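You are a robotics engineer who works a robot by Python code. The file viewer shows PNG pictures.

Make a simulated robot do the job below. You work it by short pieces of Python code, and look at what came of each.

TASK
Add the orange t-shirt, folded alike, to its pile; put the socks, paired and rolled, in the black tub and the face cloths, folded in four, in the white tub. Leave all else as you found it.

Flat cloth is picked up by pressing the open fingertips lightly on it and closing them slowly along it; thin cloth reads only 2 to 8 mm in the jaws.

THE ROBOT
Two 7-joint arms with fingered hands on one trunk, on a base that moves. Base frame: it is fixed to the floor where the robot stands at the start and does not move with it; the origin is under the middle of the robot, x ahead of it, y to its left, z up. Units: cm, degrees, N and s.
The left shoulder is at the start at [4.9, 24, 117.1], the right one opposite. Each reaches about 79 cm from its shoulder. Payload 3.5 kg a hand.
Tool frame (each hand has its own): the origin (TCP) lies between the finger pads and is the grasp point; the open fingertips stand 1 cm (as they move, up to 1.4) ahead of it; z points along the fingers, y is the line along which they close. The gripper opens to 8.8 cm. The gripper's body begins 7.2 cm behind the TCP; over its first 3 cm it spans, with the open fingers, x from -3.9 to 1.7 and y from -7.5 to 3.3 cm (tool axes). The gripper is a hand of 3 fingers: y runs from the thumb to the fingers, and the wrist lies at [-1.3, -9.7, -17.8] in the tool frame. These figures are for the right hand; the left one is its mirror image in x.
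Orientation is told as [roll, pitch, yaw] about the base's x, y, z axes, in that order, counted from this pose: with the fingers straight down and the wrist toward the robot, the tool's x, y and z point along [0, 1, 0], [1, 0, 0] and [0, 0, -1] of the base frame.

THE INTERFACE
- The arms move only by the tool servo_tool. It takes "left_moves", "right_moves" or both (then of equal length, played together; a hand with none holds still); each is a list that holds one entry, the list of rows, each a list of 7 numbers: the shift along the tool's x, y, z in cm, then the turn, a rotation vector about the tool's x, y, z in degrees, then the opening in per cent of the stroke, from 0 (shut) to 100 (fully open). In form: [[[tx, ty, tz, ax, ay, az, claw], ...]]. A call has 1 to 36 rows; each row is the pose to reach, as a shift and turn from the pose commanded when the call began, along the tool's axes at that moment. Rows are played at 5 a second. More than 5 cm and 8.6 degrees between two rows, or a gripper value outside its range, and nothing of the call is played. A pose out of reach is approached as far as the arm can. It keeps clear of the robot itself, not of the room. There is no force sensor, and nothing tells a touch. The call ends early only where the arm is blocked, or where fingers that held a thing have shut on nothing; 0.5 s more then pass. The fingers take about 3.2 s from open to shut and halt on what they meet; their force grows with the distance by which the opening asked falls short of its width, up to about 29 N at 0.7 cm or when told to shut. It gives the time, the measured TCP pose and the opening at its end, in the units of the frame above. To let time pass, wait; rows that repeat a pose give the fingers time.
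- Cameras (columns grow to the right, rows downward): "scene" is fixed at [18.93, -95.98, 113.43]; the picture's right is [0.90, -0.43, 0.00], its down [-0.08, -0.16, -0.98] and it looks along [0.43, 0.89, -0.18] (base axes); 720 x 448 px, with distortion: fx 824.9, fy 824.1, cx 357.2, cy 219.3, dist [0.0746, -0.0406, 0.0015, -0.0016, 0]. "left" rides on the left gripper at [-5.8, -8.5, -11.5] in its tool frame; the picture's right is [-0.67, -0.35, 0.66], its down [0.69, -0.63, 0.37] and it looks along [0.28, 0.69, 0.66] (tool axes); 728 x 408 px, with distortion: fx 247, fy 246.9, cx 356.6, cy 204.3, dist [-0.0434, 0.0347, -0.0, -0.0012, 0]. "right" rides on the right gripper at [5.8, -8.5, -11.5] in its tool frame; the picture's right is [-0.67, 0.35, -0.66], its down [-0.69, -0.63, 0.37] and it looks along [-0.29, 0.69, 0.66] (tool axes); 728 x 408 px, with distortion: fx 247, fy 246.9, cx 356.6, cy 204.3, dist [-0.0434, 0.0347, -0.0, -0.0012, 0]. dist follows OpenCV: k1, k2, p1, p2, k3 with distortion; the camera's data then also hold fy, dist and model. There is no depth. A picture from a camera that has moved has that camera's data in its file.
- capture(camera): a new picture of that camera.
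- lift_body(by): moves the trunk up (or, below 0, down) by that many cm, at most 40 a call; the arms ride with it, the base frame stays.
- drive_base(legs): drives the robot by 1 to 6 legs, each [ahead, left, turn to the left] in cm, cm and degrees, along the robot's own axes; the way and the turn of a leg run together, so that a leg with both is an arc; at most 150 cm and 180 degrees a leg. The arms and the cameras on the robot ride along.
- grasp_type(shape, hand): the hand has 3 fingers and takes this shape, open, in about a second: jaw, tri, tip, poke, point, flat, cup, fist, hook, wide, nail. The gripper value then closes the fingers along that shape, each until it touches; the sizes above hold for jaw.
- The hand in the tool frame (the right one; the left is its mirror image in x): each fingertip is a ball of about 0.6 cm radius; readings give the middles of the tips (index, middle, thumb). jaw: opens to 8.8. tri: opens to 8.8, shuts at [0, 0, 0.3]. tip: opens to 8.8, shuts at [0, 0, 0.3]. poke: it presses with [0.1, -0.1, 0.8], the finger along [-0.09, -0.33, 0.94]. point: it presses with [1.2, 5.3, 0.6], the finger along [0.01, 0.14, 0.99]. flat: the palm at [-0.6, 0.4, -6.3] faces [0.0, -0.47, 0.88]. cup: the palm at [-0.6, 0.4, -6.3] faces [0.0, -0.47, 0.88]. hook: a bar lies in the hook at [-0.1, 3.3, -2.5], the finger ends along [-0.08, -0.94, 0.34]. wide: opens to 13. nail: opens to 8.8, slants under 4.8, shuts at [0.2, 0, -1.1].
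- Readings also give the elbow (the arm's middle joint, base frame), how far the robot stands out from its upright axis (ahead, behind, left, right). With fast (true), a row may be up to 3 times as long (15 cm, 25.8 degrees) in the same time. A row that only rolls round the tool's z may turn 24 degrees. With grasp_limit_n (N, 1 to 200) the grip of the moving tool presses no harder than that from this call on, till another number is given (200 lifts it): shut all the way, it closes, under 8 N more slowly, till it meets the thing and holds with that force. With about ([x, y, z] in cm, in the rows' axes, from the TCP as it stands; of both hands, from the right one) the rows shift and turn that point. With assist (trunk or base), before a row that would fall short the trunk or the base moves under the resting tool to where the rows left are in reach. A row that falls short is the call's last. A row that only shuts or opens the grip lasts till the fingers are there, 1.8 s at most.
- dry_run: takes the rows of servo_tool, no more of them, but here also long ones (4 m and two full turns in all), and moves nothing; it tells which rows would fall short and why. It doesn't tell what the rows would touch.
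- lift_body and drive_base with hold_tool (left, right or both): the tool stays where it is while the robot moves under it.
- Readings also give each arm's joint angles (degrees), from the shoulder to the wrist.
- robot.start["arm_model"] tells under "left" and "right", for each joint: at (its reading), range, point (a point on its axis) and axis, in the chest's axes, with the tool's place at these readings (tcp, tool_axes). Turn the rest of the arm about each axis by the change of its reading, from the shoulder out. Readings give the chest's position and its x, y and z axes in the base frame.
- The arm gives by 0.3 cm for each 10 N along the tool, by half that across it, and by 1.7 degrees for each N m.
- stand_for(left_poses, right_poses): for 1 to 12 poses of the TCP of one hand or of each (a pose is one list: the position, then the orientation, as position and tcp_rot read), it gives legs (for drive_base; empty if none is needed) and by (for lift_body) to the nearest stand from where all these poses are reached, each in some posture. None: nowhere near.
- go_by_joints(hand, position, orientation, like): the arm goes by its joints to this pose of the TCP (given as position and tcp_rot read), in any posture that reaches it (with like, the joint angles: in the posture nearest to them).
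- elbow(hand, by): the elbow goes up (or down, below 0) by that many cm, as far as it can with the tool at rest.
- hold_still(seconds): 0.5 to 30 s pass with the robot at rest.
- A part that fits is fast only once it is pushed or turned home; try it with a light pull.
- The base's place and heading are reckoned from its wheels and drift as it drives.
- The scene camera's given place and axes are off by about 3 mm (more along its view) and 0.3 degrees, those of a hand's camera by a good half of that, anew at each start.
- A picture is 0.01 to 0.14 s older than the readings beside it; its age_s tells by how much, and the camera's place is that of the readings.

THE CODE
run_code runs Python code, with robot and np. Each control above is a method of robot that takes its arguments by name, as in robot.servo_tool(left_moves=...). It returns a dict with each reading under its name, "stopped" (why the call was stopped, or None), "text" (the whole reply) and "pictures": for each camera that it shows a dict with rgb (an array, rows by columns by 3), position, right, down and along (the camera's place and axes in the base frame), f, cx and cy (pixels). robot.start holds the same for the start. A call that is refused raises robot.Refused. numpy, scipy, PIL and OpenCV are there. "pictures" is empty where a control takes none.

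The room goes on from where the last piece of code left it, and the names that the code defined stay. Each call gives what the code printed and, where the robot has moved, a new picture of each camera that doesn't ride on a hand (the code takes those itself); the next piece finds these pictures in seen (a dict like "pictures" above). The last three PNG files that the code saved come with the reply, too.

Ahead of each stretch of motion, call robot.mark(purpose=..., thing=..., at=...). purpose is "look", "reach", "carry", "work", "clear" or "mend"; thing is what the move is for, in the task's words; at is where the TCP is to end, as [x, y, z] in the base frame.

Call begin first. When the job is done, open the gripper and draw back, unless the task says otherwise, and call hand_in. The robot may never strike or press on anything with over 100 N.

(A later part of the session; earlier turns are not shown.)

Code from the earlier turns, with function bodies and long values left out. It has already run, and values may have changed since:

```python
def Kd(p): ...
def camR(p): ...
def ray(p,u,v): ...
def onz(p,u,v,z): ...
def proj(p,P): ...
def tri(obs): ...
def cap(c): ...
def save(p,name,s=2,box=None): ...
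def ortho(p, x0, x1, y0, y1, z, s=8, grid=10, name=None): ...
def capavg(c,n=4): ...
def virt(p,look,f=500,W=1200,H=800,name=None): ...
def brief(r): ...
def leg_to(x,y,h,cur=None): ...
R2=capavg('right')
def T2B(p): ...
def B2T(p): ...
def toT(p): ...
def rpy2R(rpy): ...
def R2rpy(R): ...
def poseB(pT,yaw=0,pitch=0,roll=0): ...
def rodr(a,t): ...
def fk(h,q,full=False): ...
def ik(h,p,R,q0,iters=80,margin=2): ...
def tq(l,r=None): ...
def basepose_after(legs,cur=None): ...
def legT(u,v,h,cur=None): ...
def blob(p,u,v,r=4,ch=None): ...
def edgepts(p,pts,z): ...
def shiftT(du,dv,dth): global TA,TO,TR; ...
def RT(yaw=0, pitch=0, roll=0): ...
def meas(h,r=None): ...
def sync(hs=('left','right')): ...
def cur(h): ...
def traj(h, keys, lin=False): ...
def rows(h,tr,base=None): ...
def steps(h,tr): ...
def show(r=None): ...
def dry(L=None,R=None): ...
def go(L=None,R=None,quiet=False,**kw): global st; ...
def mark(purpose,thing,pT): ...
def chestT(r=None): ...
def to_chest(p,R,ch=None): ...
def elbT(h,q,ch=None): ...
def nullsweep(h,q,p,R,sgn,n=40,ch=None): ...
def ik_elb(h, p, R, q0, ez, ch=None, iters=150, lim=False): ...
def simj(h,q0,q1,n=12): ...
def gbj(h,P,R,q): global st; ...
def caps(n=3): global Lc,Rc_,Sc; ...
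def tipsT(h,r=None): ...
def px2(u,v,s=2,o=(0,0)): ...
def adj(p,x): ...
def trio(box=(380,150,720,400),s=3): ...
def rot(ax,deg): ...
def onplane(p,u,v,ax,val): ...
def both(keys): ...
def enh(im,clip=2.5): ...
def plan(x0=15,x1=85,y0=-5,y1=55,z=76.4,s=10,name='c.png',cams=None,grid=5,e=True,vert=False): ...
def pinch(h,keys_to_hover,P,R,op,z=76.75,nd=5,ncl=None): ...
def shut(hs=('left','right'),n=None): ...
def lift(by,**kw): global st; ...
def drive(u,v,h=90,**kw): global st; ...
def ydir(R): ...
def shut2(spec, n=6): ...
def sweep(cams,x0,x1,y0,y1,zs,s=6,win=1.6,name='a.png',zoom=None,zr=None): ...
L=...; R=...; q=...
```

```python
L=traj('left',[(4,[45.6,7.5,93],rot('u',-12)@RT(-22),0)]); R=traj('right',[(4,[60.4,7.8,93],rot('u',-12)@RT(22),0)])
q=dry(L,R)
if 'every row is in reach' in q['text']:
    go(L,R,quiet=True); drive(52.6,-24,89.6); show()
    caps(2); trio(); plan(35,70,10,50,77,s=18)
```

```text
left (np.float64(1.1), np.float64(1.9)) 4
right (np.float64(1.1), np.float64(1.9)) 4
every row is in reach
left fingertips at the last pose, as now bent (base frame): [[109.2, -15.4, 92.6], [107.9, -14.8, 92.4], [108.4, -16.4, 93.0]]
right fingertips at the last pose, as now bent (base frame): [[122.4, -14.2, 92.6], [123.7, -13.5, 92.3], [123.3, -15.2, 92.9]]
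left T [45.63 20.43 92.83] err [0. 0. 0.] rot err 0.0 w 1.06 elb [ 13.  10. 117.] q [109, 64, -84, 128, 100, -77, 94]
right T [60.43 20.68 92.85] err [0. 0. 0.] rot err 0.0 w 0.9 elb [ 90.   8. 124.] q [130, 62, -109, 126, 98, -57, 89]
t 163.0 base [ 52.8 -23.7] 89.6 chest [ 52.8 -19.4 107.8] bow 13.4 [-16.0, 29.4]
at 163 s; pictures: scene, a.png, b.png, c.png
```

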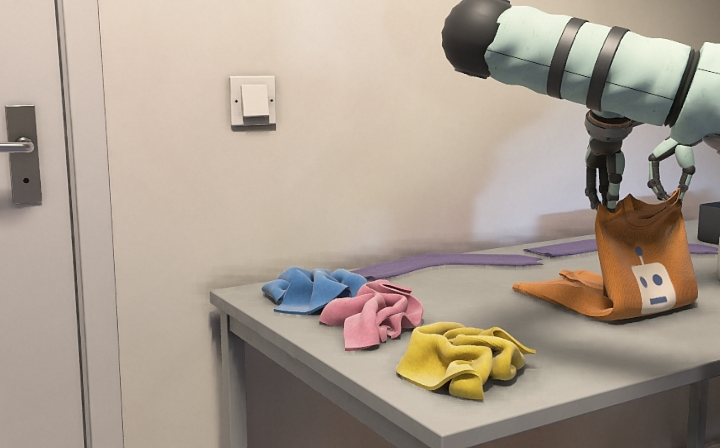

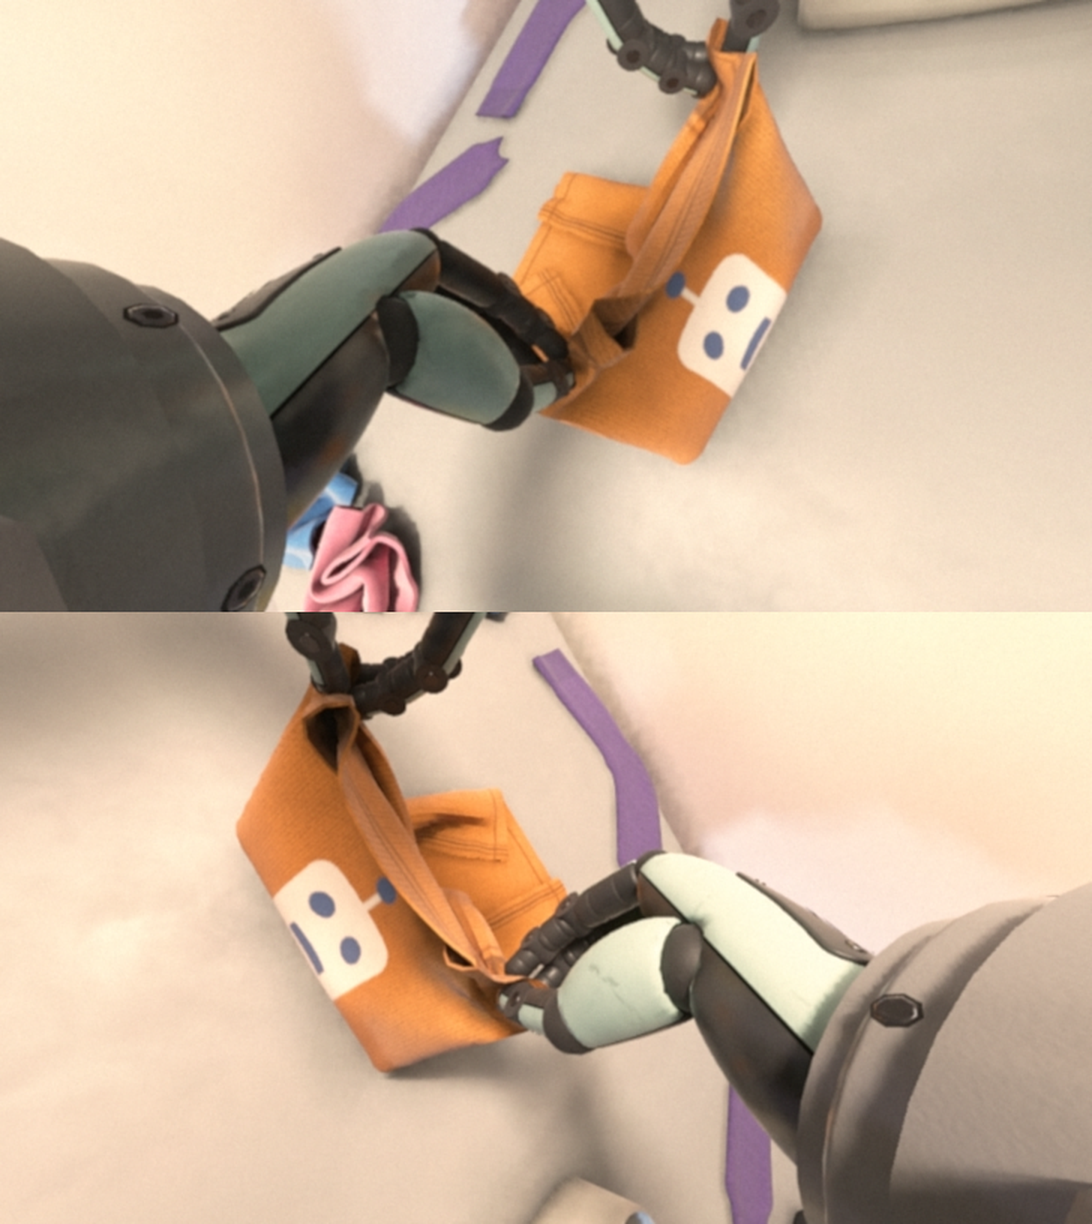

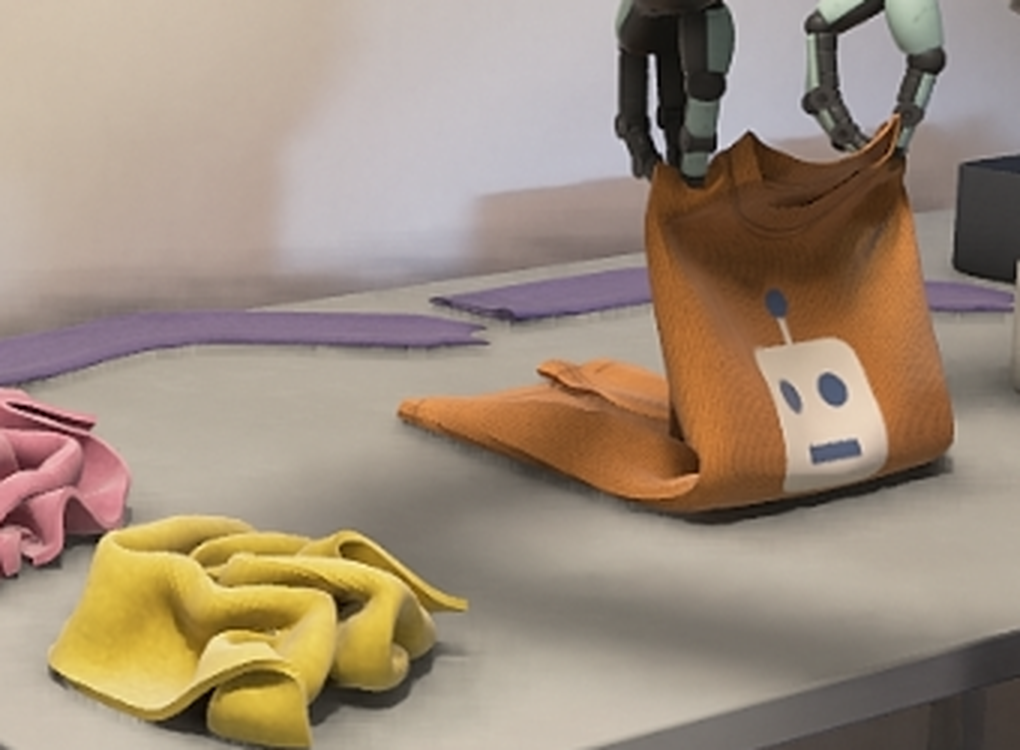

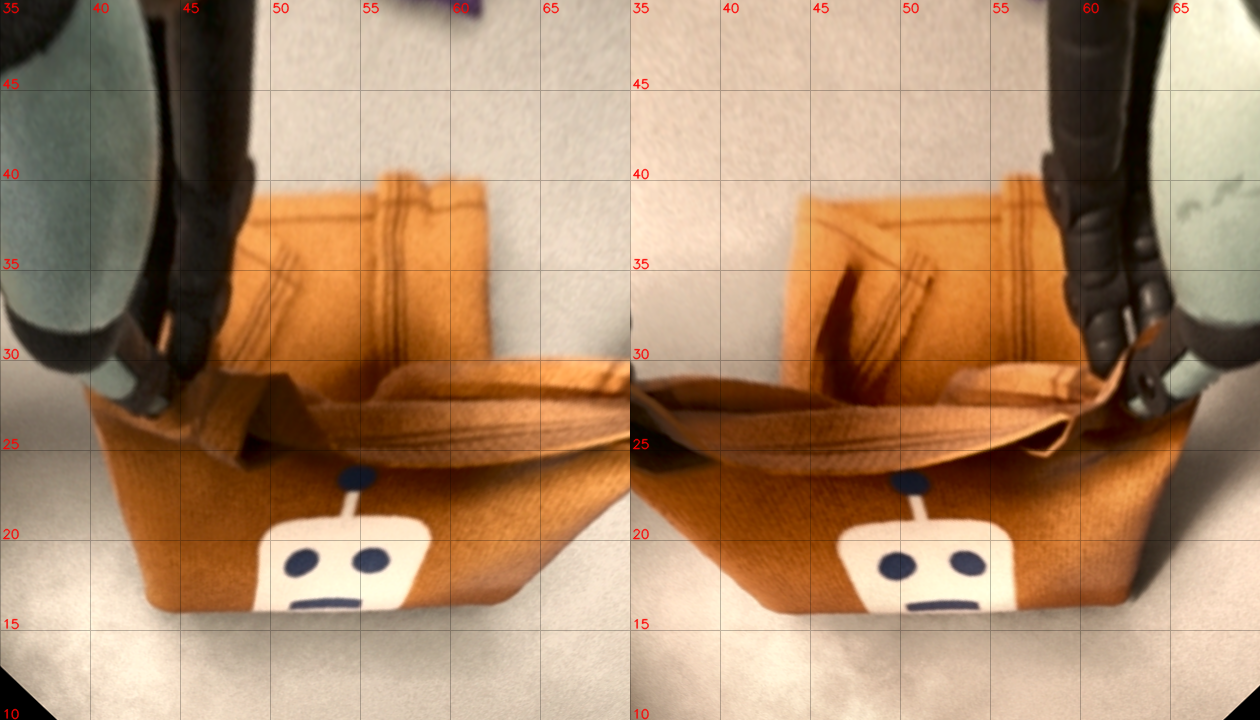

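```python
L=traj('left',[(5,[45.6,29,90],rot('u',-25)@RT(-18),0),(10,[45.6,35.8,83.5],rot('u',-35)@RT(-14),0),(14,[45.6,38.0,79.4],rot('u',-38)@RT(-12),0)])
R=traj('right',[(5,[60.4,29.4,90],rot('u',-25)@RT(18),0),(10,[60.4,36.2,83.5],rot('u',-35)@RT(14),0),(14,[60.4,38.5,79.4],rot('u',-38)@RT(12),0)])
q=dry(L,R)
if 'every row is in reach' in q['text']:
    go(L,R); caps(2); trio(); plan(35,70,10,50,78,s=18)
```

```text
left (np.float64(2.1), np.float64(2.7)) 14
right (np.float64(2.1), np.float64(2.7)) 14
every row is in reach
left fingertips at the last pose, as now bent (base frame): [[107.0, 14.6, 78.9], [105.7, 14.9, 78.6], [106.4, 13.9, 79.7]]
right fingertips at the last pose, as now bent (base frame): [[120.4, 16.1, 78.8], [121.9, 16.4, 78.5], [121.2, 15.2, 79.6]]
left T [45.53 37.93 79.48] err [-0.07 -0.07  0.08] rot err 0.2 w 0.98 elb [ 28.  17. 105.] q [95, 27, -83, 43, 128, -89, 51]
right T [60.44 38.41 79.45] err [ 0.04 -0.09  0.05] rot err 0.2 w 0.87 elb [ 75.  16. 107.] q [100, 23, -99, 36, 142, -85, 43]
t 167.5 base [ 52.8 -23.7] 89.6 chest [ 52.8 -19.5 107.9] bow 13.4 [-16.0, 29.4]
at 168 s; pictures: scene, a.png, b.png, c.png
```

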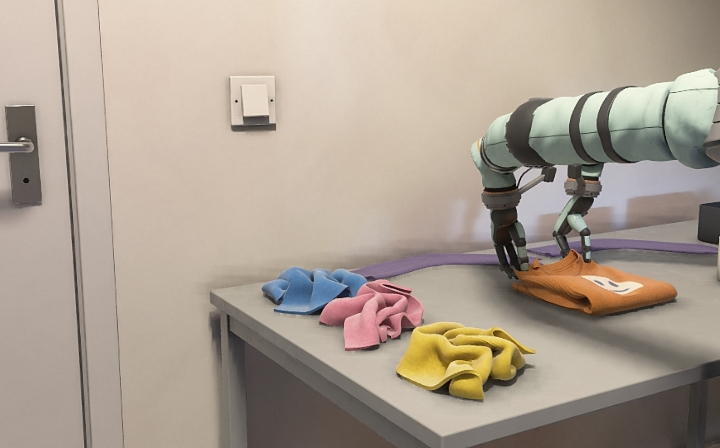

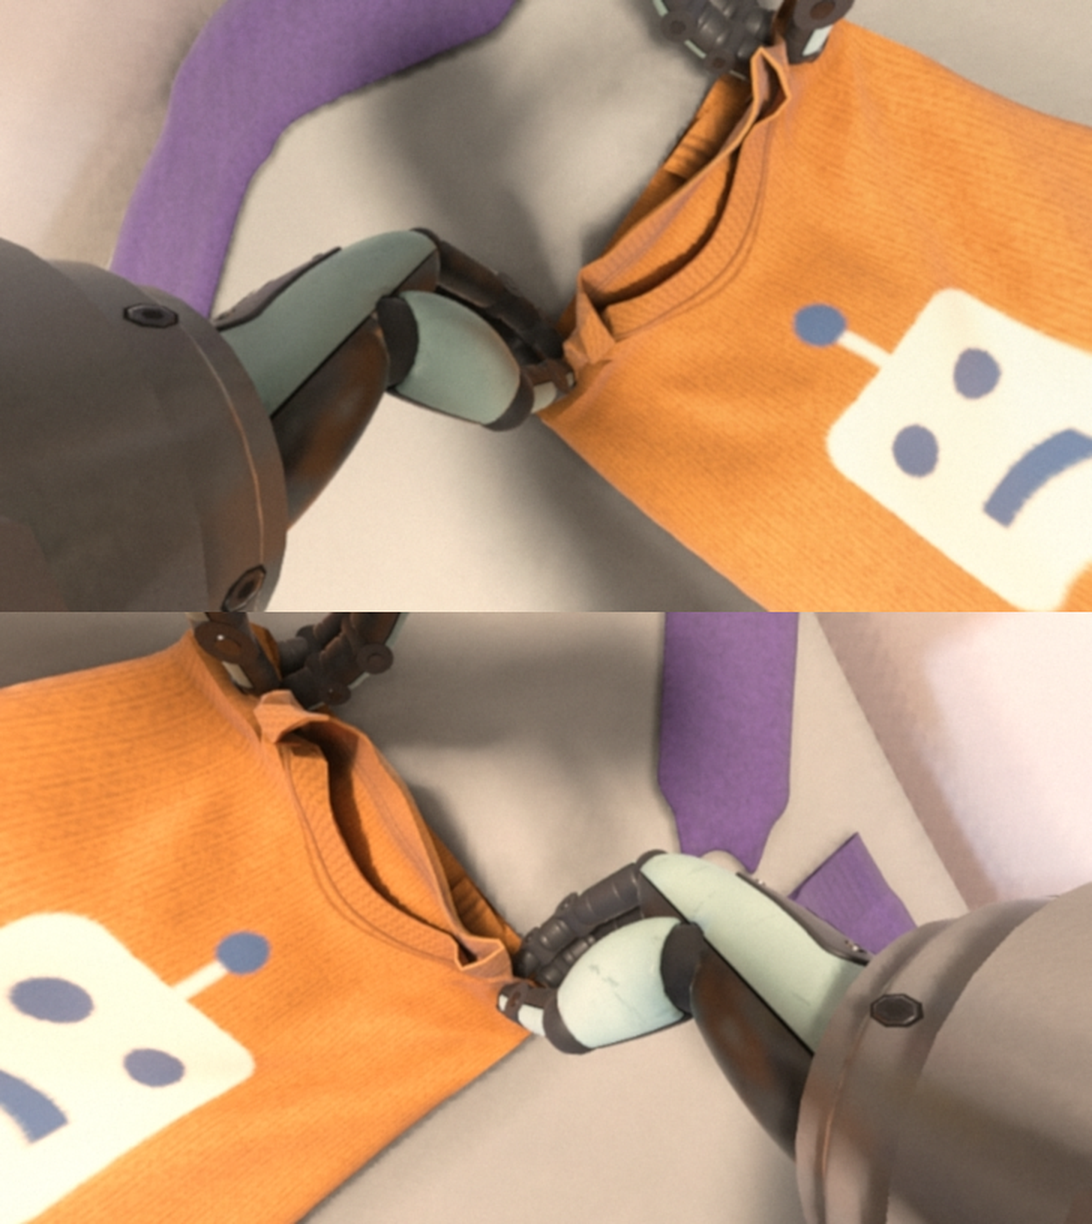

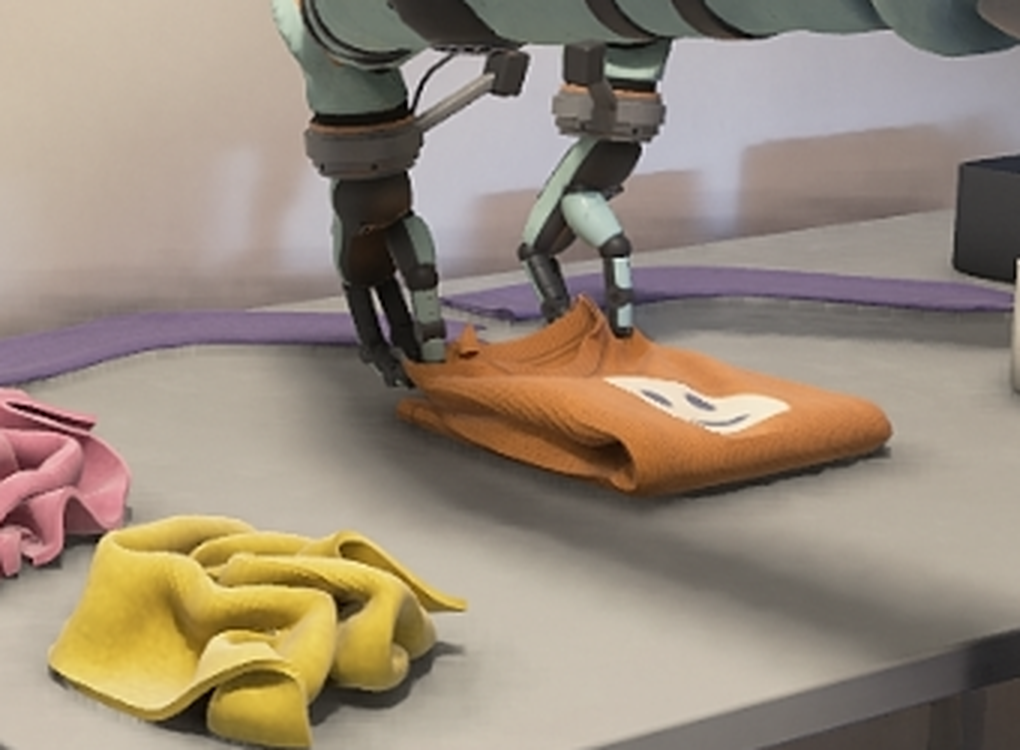

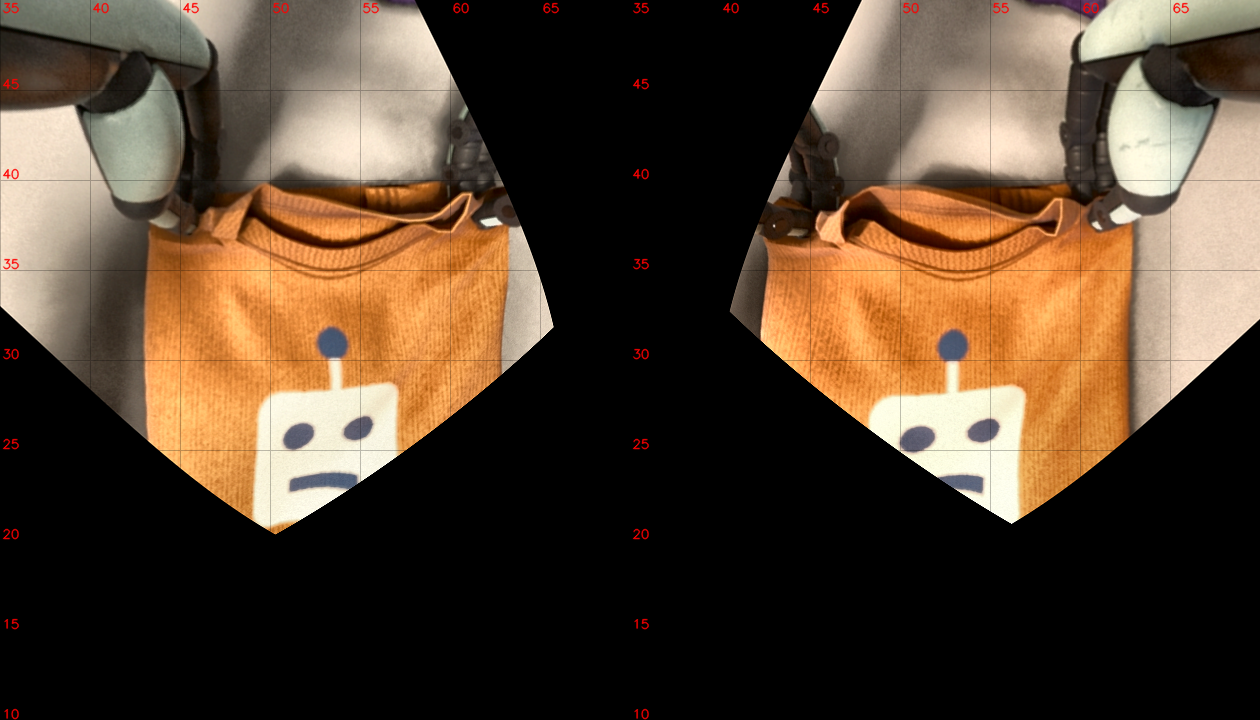

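```python
L=traj('left',[(3,[45.6,36.3,79.0],rot('u',-35)@RT(-12),0),(6,[45.6,36.8,79.2],rot('u',-30)@RT(-12),26),(11,[45.9,42,79.2],rot('u',-12)@RT(-12),30),(14,[45.5,42,83],rot('u',-8)@RT(-12),35),(23,[43,26,96],RT(-22,-10),50)])
R=traj('right',[(3,[60.4,36.8,79.0],rot('u',-35)@RT(12),0),(6,[60.4,37.3,79.2],rot('u',-30)@RT(12),26),(11,[60.1,42.5,79.2],rot('u',-12)@RT(12),30),(14,[60.5,42.5,83],rot('u',-8)@RT(12),35),(23,[63,26,96],RT(22,-10),50)])
q=dry(L,R)
if 'every row is in reach' in q['text']:
    go(L[:3],R[:3],quiet=True); mark('clear','orange t-shirt',[43,26,96]); go(L[3:],R[3:]); caps(4); trio(); plan(35,70,10,50,78.5,s=18)
    _=sweep([Rc_,Lc],39,67,14,46,list(np.arange(75.5,82,.1)),s=6,name='a.png',zoom=4)
```

```text
left (np.float64(3.4), np.float64(3.6)) 23
right (np.float64(3.5), np.float64(3.6)) 23
every row is in reach
left fingertips at the last pose, as now bent (base frame): [[105.4, 2.6, 95.7], [104.1, 3.1, 95.7], [104.6, 1.6, 96.1]]
right fingertips at the last pose, as now bent (base frame): [[123.8, 3.9, 95.7], [125.1, 4.6, 95.7], [124.7, 2.9, 96.0]]
left T [42.9  25.78 96.09] err [-0.1  -0.22  0.09] rot err 0.2 w 4.31 elb [ 13.   9. 120.] q [114, 66, -87, 118, 105, -77, 81]
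right T [62.98 25.81 96.12] err [-0.02 -0.19  0.12] rot err 0.4 w 4.28 elb [ 91.   7. 125.] q [133, 63, -110, 117, 106, -59, 75]
t 178.1 base [ 52.8 -23.7] 89.6 chest [ 52.8 -19.6 107.9] bow 13.3 [-16.0, 29.4]
at 178 s; pictures: scene, b.png, c.png, a.png
```

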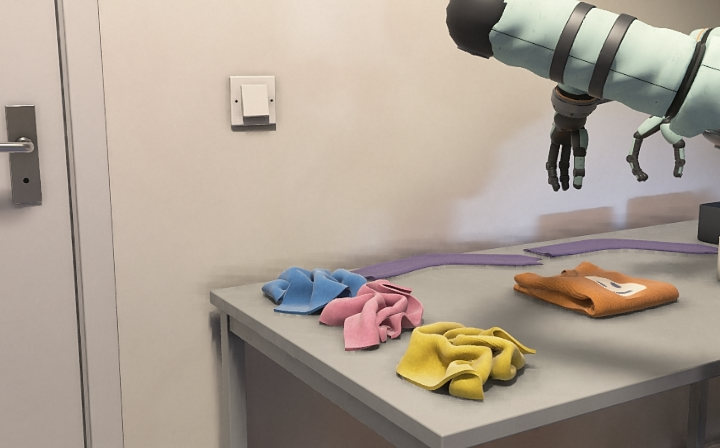

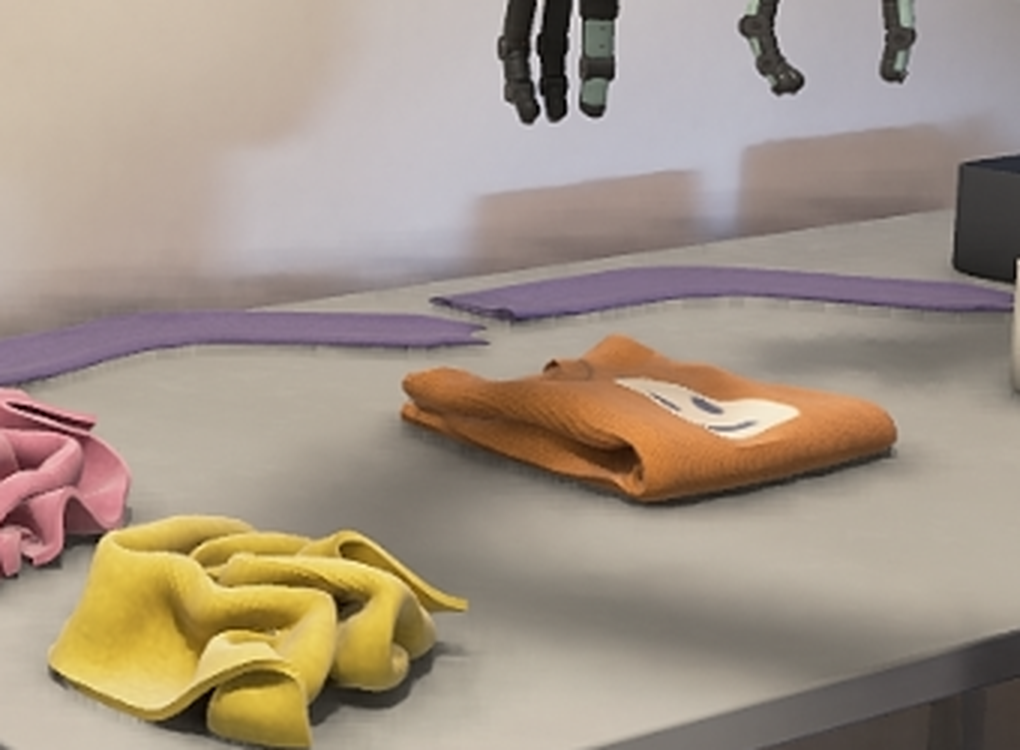

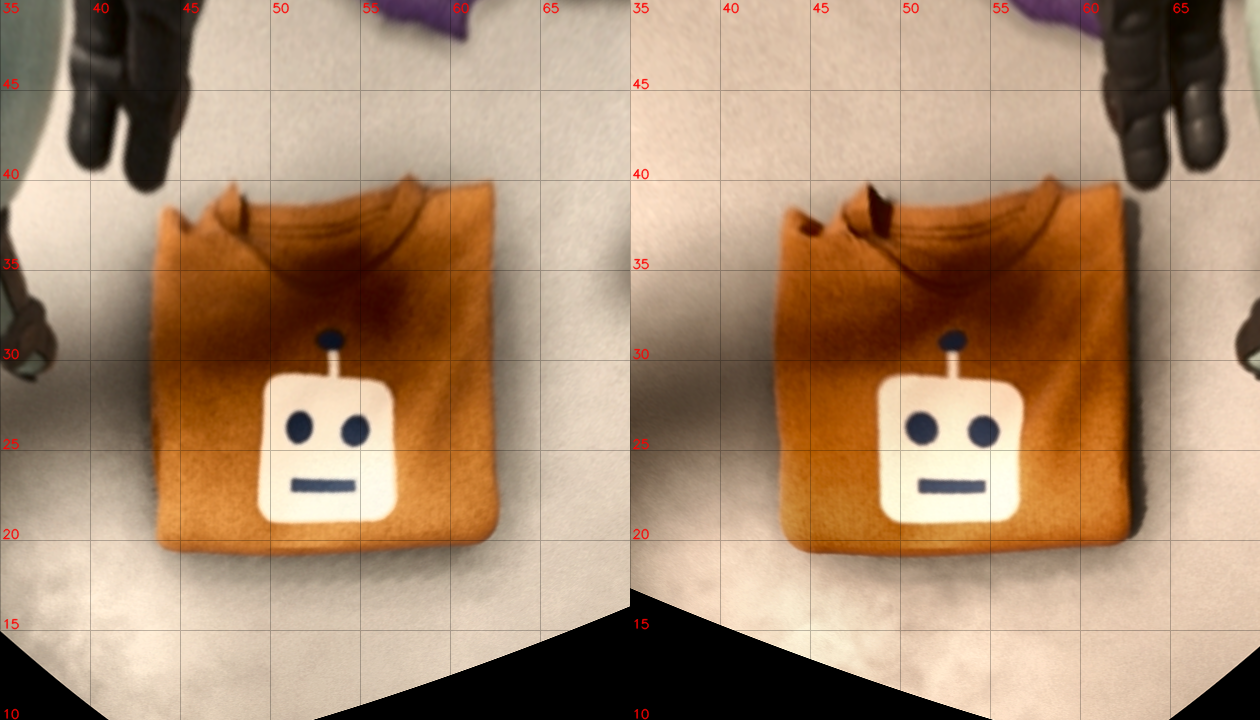

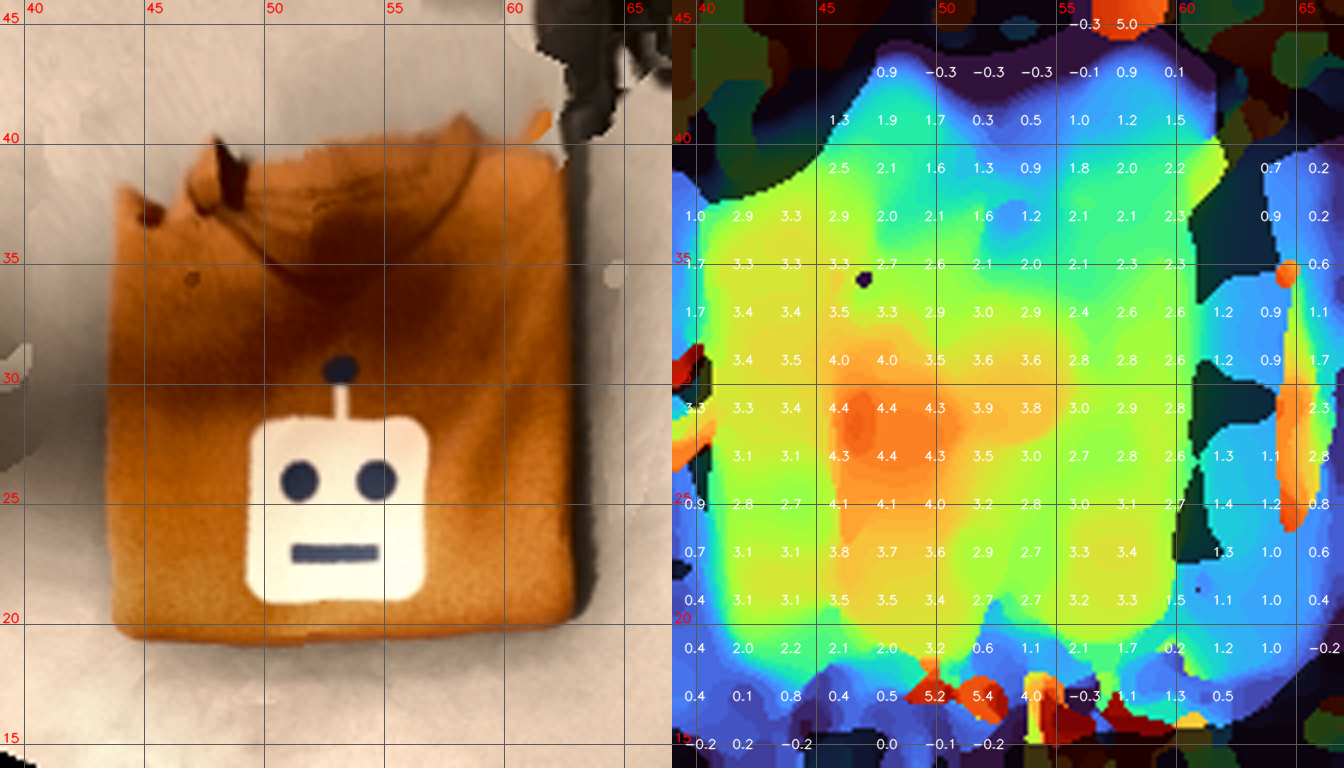

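```python
def chest_at(u,v,h,tr):
    # tr: trunk offset from start (<=0 down)
    bow=np.interp(tr,[-25,-11,-9,0,20],[26,15.1,13.3,6.5,0]); fx=np.interp(tr,[-25,-11,-9,0,20],[10.5,5.1,4.1,0.7,-2.5]); z=np.interp(tr,[-25,-11,0,20],[89.5,105.6,117.4,137.6])
    Rz=rot('z',h); return np.array([u,v,0])+Rz@[fx,0,z], Rz@rot('v',bow)
def trypose(h,P,R,ch,ez=108):
    q,e=ik_elb(h,P,R,np.array([100,50,-80,100,90,-70,60.]),ez,ch)
    c,Rc=ch; w=c+Rc@fk(h,q,True)[2][5]
    return '%s e%.1f elb%s wr(body)%s'%(q.round(0).astype(int).tolist(),e,elbT(h,q,ch).round(0),(Rc.T@(w-c)).round(0))
for stand in [(76,-36,40,0),(76,-40,50,0),(78,-32,30,0)]:
    ch=chest_at(*stand); print(stand)
    for v,z,pt in [(22,101,35),(4,81,25)]:
        print(' L',trypose('left',[108.9,v,z],rot('u',pt)@RT(-40),ch,112)); print(' R',trypose('right',[123.3,v,z],rot('u',pt)@RT(10),ch,112))
ortho(toT(R2),85,140,-25,55,79,s=12,grid=5,name='a.png')
print(B2T([170.4,-27,73.5]),B2T([170.5,-29.8,0]),B2T([188.4,-14.2,0]))
```

```text
(76, -36, 40, 0)
 L [69, 51, -62, 101, 45, -106, 99] e0.0 elb[ 74.  15. 112.] wr(body)[47. 16. -0.]
 R [94, 1, -96, 11, -4, 29, 86] e2.9 elb[110. -23. 114.] wr(body)[60. -2. -0.]
 L [84, 26, -110, 96, 60, -110, 152] e0.0 elb[ 87.   7. 112.] wr(body)[ 38.   4. -19.]
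 R [85, 25, -119, 56, 63, 23, 25] e0.0 elb[120. -33. 112.] wr(body)[ 56. -14. -18.]
(76, -40, 50, 0)
 L [76, 37, -64, 82, 38, -89, 85] e0.0 elb[ 73.   8. 112.] wr(body)[52. 10.  0.]
 R [92, 9, -97, 11, -3, 28, 87] e2.3 elb[112. -23. 114.] wr(body)[ 63. -10.  -0.]
 L [86, 18, -109, 84, 52, -94, 137] e0.0 elb[ 82.   2. 112.] wr(body)[ 42.  -0. -18.]
 R [82, 35, -114, 60, 73, 19, 15] e0.0 elb[123. -33. 112.] wr(body)[ 55. -20. -18.]
(78, -32, 30, 0)
 L [59, 64, -55, 121, 55, -125, 114] e0.0 elb[ 77.  21. 112.] wr(body)[39. 21. -1.]
 R [97, -7, -94, 11, -7, 30, 85] e2.6 elb[110. -23. 114.] wr(body)[56.  6. -1.]
 L [82, 32, -112, 110, 73, -128, 173] e0.0 elb[ 94.  12. 112.] wr(body)[ 33.   8. -19.]
 R [88, 17, -120, 56, -108, -23, -142] e0.0 elb[120. -33. 112.] wr(body)[ 54.  -7. -18.]
[106.55764712  -7.54498299  73.5       ] [106.46355157 -10.34518763   0.        ] [125.40065201   3.97808808   0.        ]
at 178 s; pictures: a.png
```

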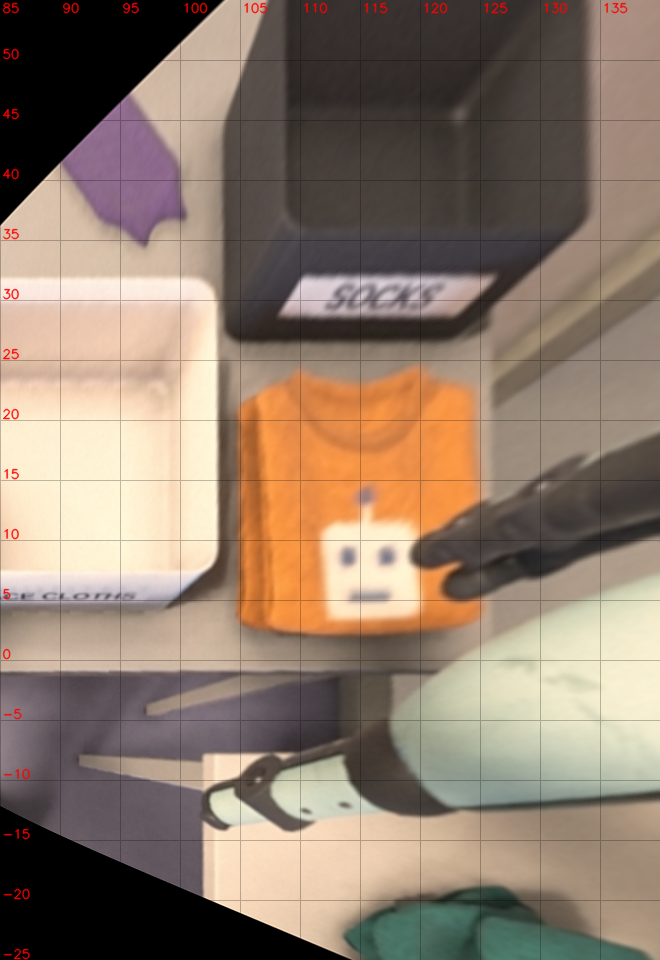

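```python
for stand in [(82,-31,50,-4),(82,-33,55,-4)]:
    ch=chest_at(*stand); print(stand)
    for v,z,pt in [(22,99,40),(4,81,30)]:
        print(' L',trypose('left',[108.9,v,z],rot('u',pt)@RT(-35),ch,110)); print(' R',trypose('right',[123.3,v,z],rot('u',pt)@RT(-8),ch,110))
mark('reach','orange t-shirt',[46.3,21,78])
lift(5); drive(54,-33,90); show()
RL=RT(-35,30); RR=RT(-8,30)
L=traj('left',[(10,[45.0,18.5,85],RL,52)]); R=traj('right',[(10,[60.2,19,85],RR,52)])
q=dry(L,R)
if 'every row is in reach' in q['text']:
    go(L,R); caps(3); trio(); plan(38,68,12,44,78,s=22,grid=2)
```

```text
(82, -31, 50, -4)
 L [82, 46, -73, 114, 55, -128, 121] e0.0 elb[ 77.  19. 110.] wr(body)[39.  8.  1.]
 R [84, 41, -74, 85, 18, -31, 92] e0.0 elb[131. -24. 110.] wr(body)[ 51. -10.   2.]
 L [96, 13, -112, 108, 83, -136, 178] e0.0 elb[ 92.  10. 110.] wr(body)[ 29.  -3. -16.]
 R [81, 56, -107, 108, -18, -46, 139] e0.0 elb[134. -32. 110.] wr(body)[ 41. -20. -15.]
(82, -33, 55, -4)
 L [84, 41, -73, 107, 49, -118, 112] e0.0 elb[ 76.  16. 110.] wr(body)[41.  5.  2.]
 R [82, 45, -73, 86, 17, -32, 93] e0.0 elb[131. -24. 110.] wr(body)[ 51. -13.   2.]
 L [96, 12, -111, 103, 74, -128, 167] e0.0 elb[ 89.   8. 110.] wr(body)[ 30.  -4. -16.]
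 R [78, 60, -106, 109, -17, -47, 139] e0.0 elb[135. -32. 110.] wr(body)[ 41. -22. -15.]
left T [ 43.85  16.39 101.13] err [0. 0. 0.] rot err 0.0 w 4.31 elb [ 14.  -1. 123.] q [104, 62, -81, 113, 105, -80, 78]
right T [ 63.99  16.57 101.13] err [0. 0. 0.] rot err 0.0 w 4.28 elb [ 93.  -2. 126.] q [113, 62, -92, 112, 106, -71, 75]
t 181.1 base [ 54.1 -33. ] 89.9 chest [ 54.1 -31.  113.2] bow 9.3 [-21.0, 24.5]
left (np.float64(1.6), np.float64(4.2)) 10
right (np.float64(1.7), np.float64(5.0)) 10
every row is in reach
left fingertips at the last pose, as now bent (base frame): [[109.0, -3.2, 86.0], [107.8, -2.4, 86.0], [106.0, -7.2, 83.2]]
right fingertips at the last pose, as now bent (base frame): [[122.0, -1.0, 86.0], [123.4, -1.1, 85.9], [122.1, -5.9, 83.3]]
left T [44.93 18.55 84.97] err [-0.07  0.05 -0.03] rot err 0.4 w 4.51 elb [  9.  -7. 103.] q [54, 60, -69, 118, 6, -41, 89]
right T [60.18 19.15 84.92] err [-0.02  0.15 -0.08] rot err 0.1 w 4.4 elb [ 85.   4. 108.] q [84, 35, -99, 113, 48, -119, 159]
t 184.1 base [ 54.1 -33. ] 89.9 chest [ 54.  -30.9 113.1] bow 9.4 [-21.0, 24.5]
at 184 s; pictures: scene, a.png, b.png, c.png
```

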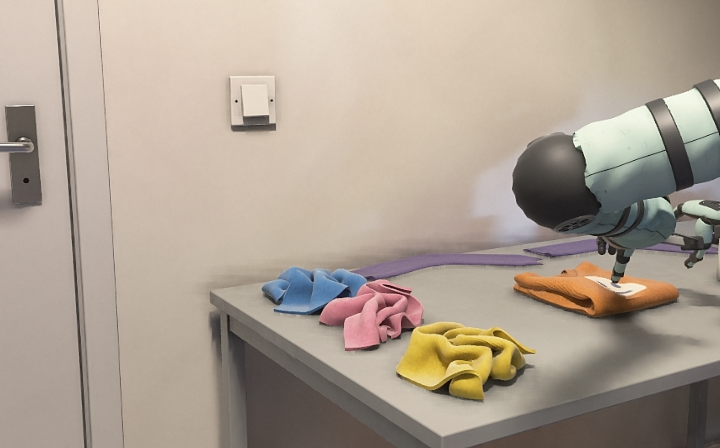

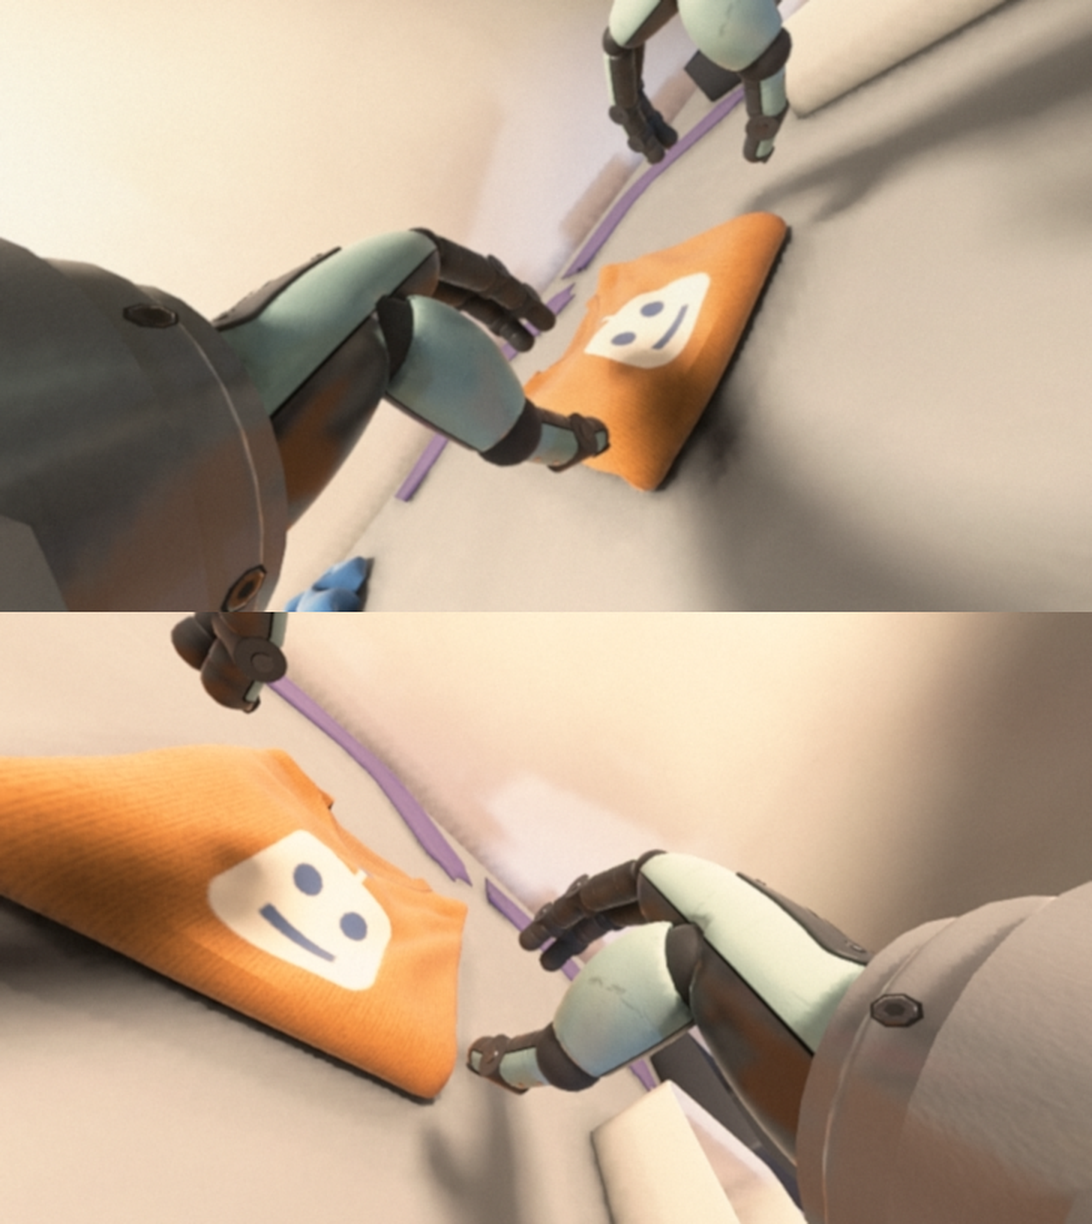

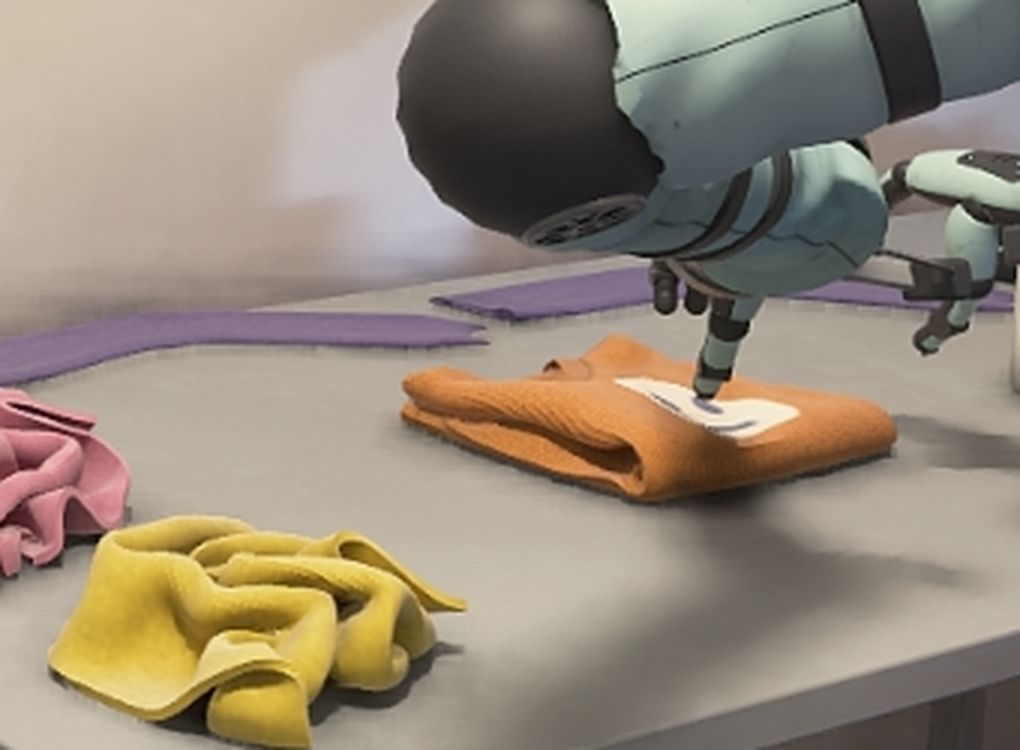

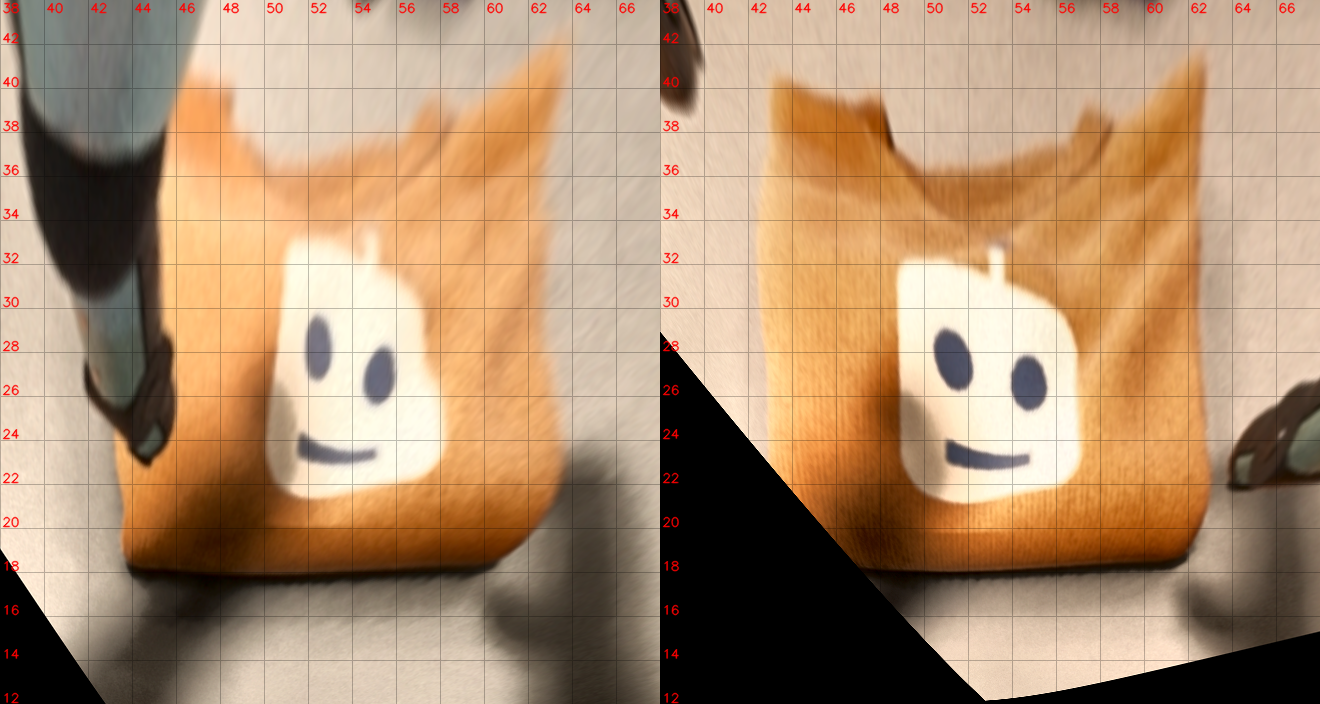

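```python
L=traj('left',[(4,[46.2,19.9,79.5],RL,52),(6,[46.4,20.2,78.15],RL,52)]); R=traj('right',[(4,[60.2,20.7,79.5],RR,52),(6,[60.2,21.0,78.15],RR,52)])
go(L,R)
L=traj('left',[(3,[47.0,21.1,77.9],None,36),(8,[47.2,21.4,77.35],None,0),(9,None,None,0)],lin=True); R=traj('right',[(3,[60.3,22,77.9],None,36),(8,[60.4,22.3,77.35],None,0),(9,None,None,0)],lin=True)
go(L,R,grasp_limit_n=14); caps(1); trio()
```

```text
left T [46.29 20.12 78.35] err [-0.11 -0.08  0.2 ] rot err 0.3 w 4.4 elb [12. -7. 98.] q [50, 50, -70, 104, -6, -34, 90]
right T [60.15 20.99 78.25] err [-0.05 -0.01  0.1 ] rot err 0.2 w 4.31 elb [ 85.   2. 102.] q [72, 31, -96, 100, 31, -108, 150]
t 185.7 base [ 54.1 -33. ] 89.9 chest [ 54.  -31.1 113.2] bow 9.2 [-21.0, 24.5]
left T [47.18 21.44 77.44] err [-0.02  0.04  0.09] rot err 0.4 w 1.34 elb [13. -6. 98.] q [50, 47, -70, 100, -7, -33, 90]
right T [60.41 22.44 77.32] err [ 0.01  0.14 -0.03] rot err 0.1 w 1.15 elb [ 84.   2. 102.] q [73, 30, -96, 96, 30, -103, 149]
t 188.0 base [ 54.1 -33. ] 89.9 chest [ 54.  -31.  113.2] bow 9.3 [-21.0, 24.5]
at 188 s; pictures: scene, a.png, b.png
```

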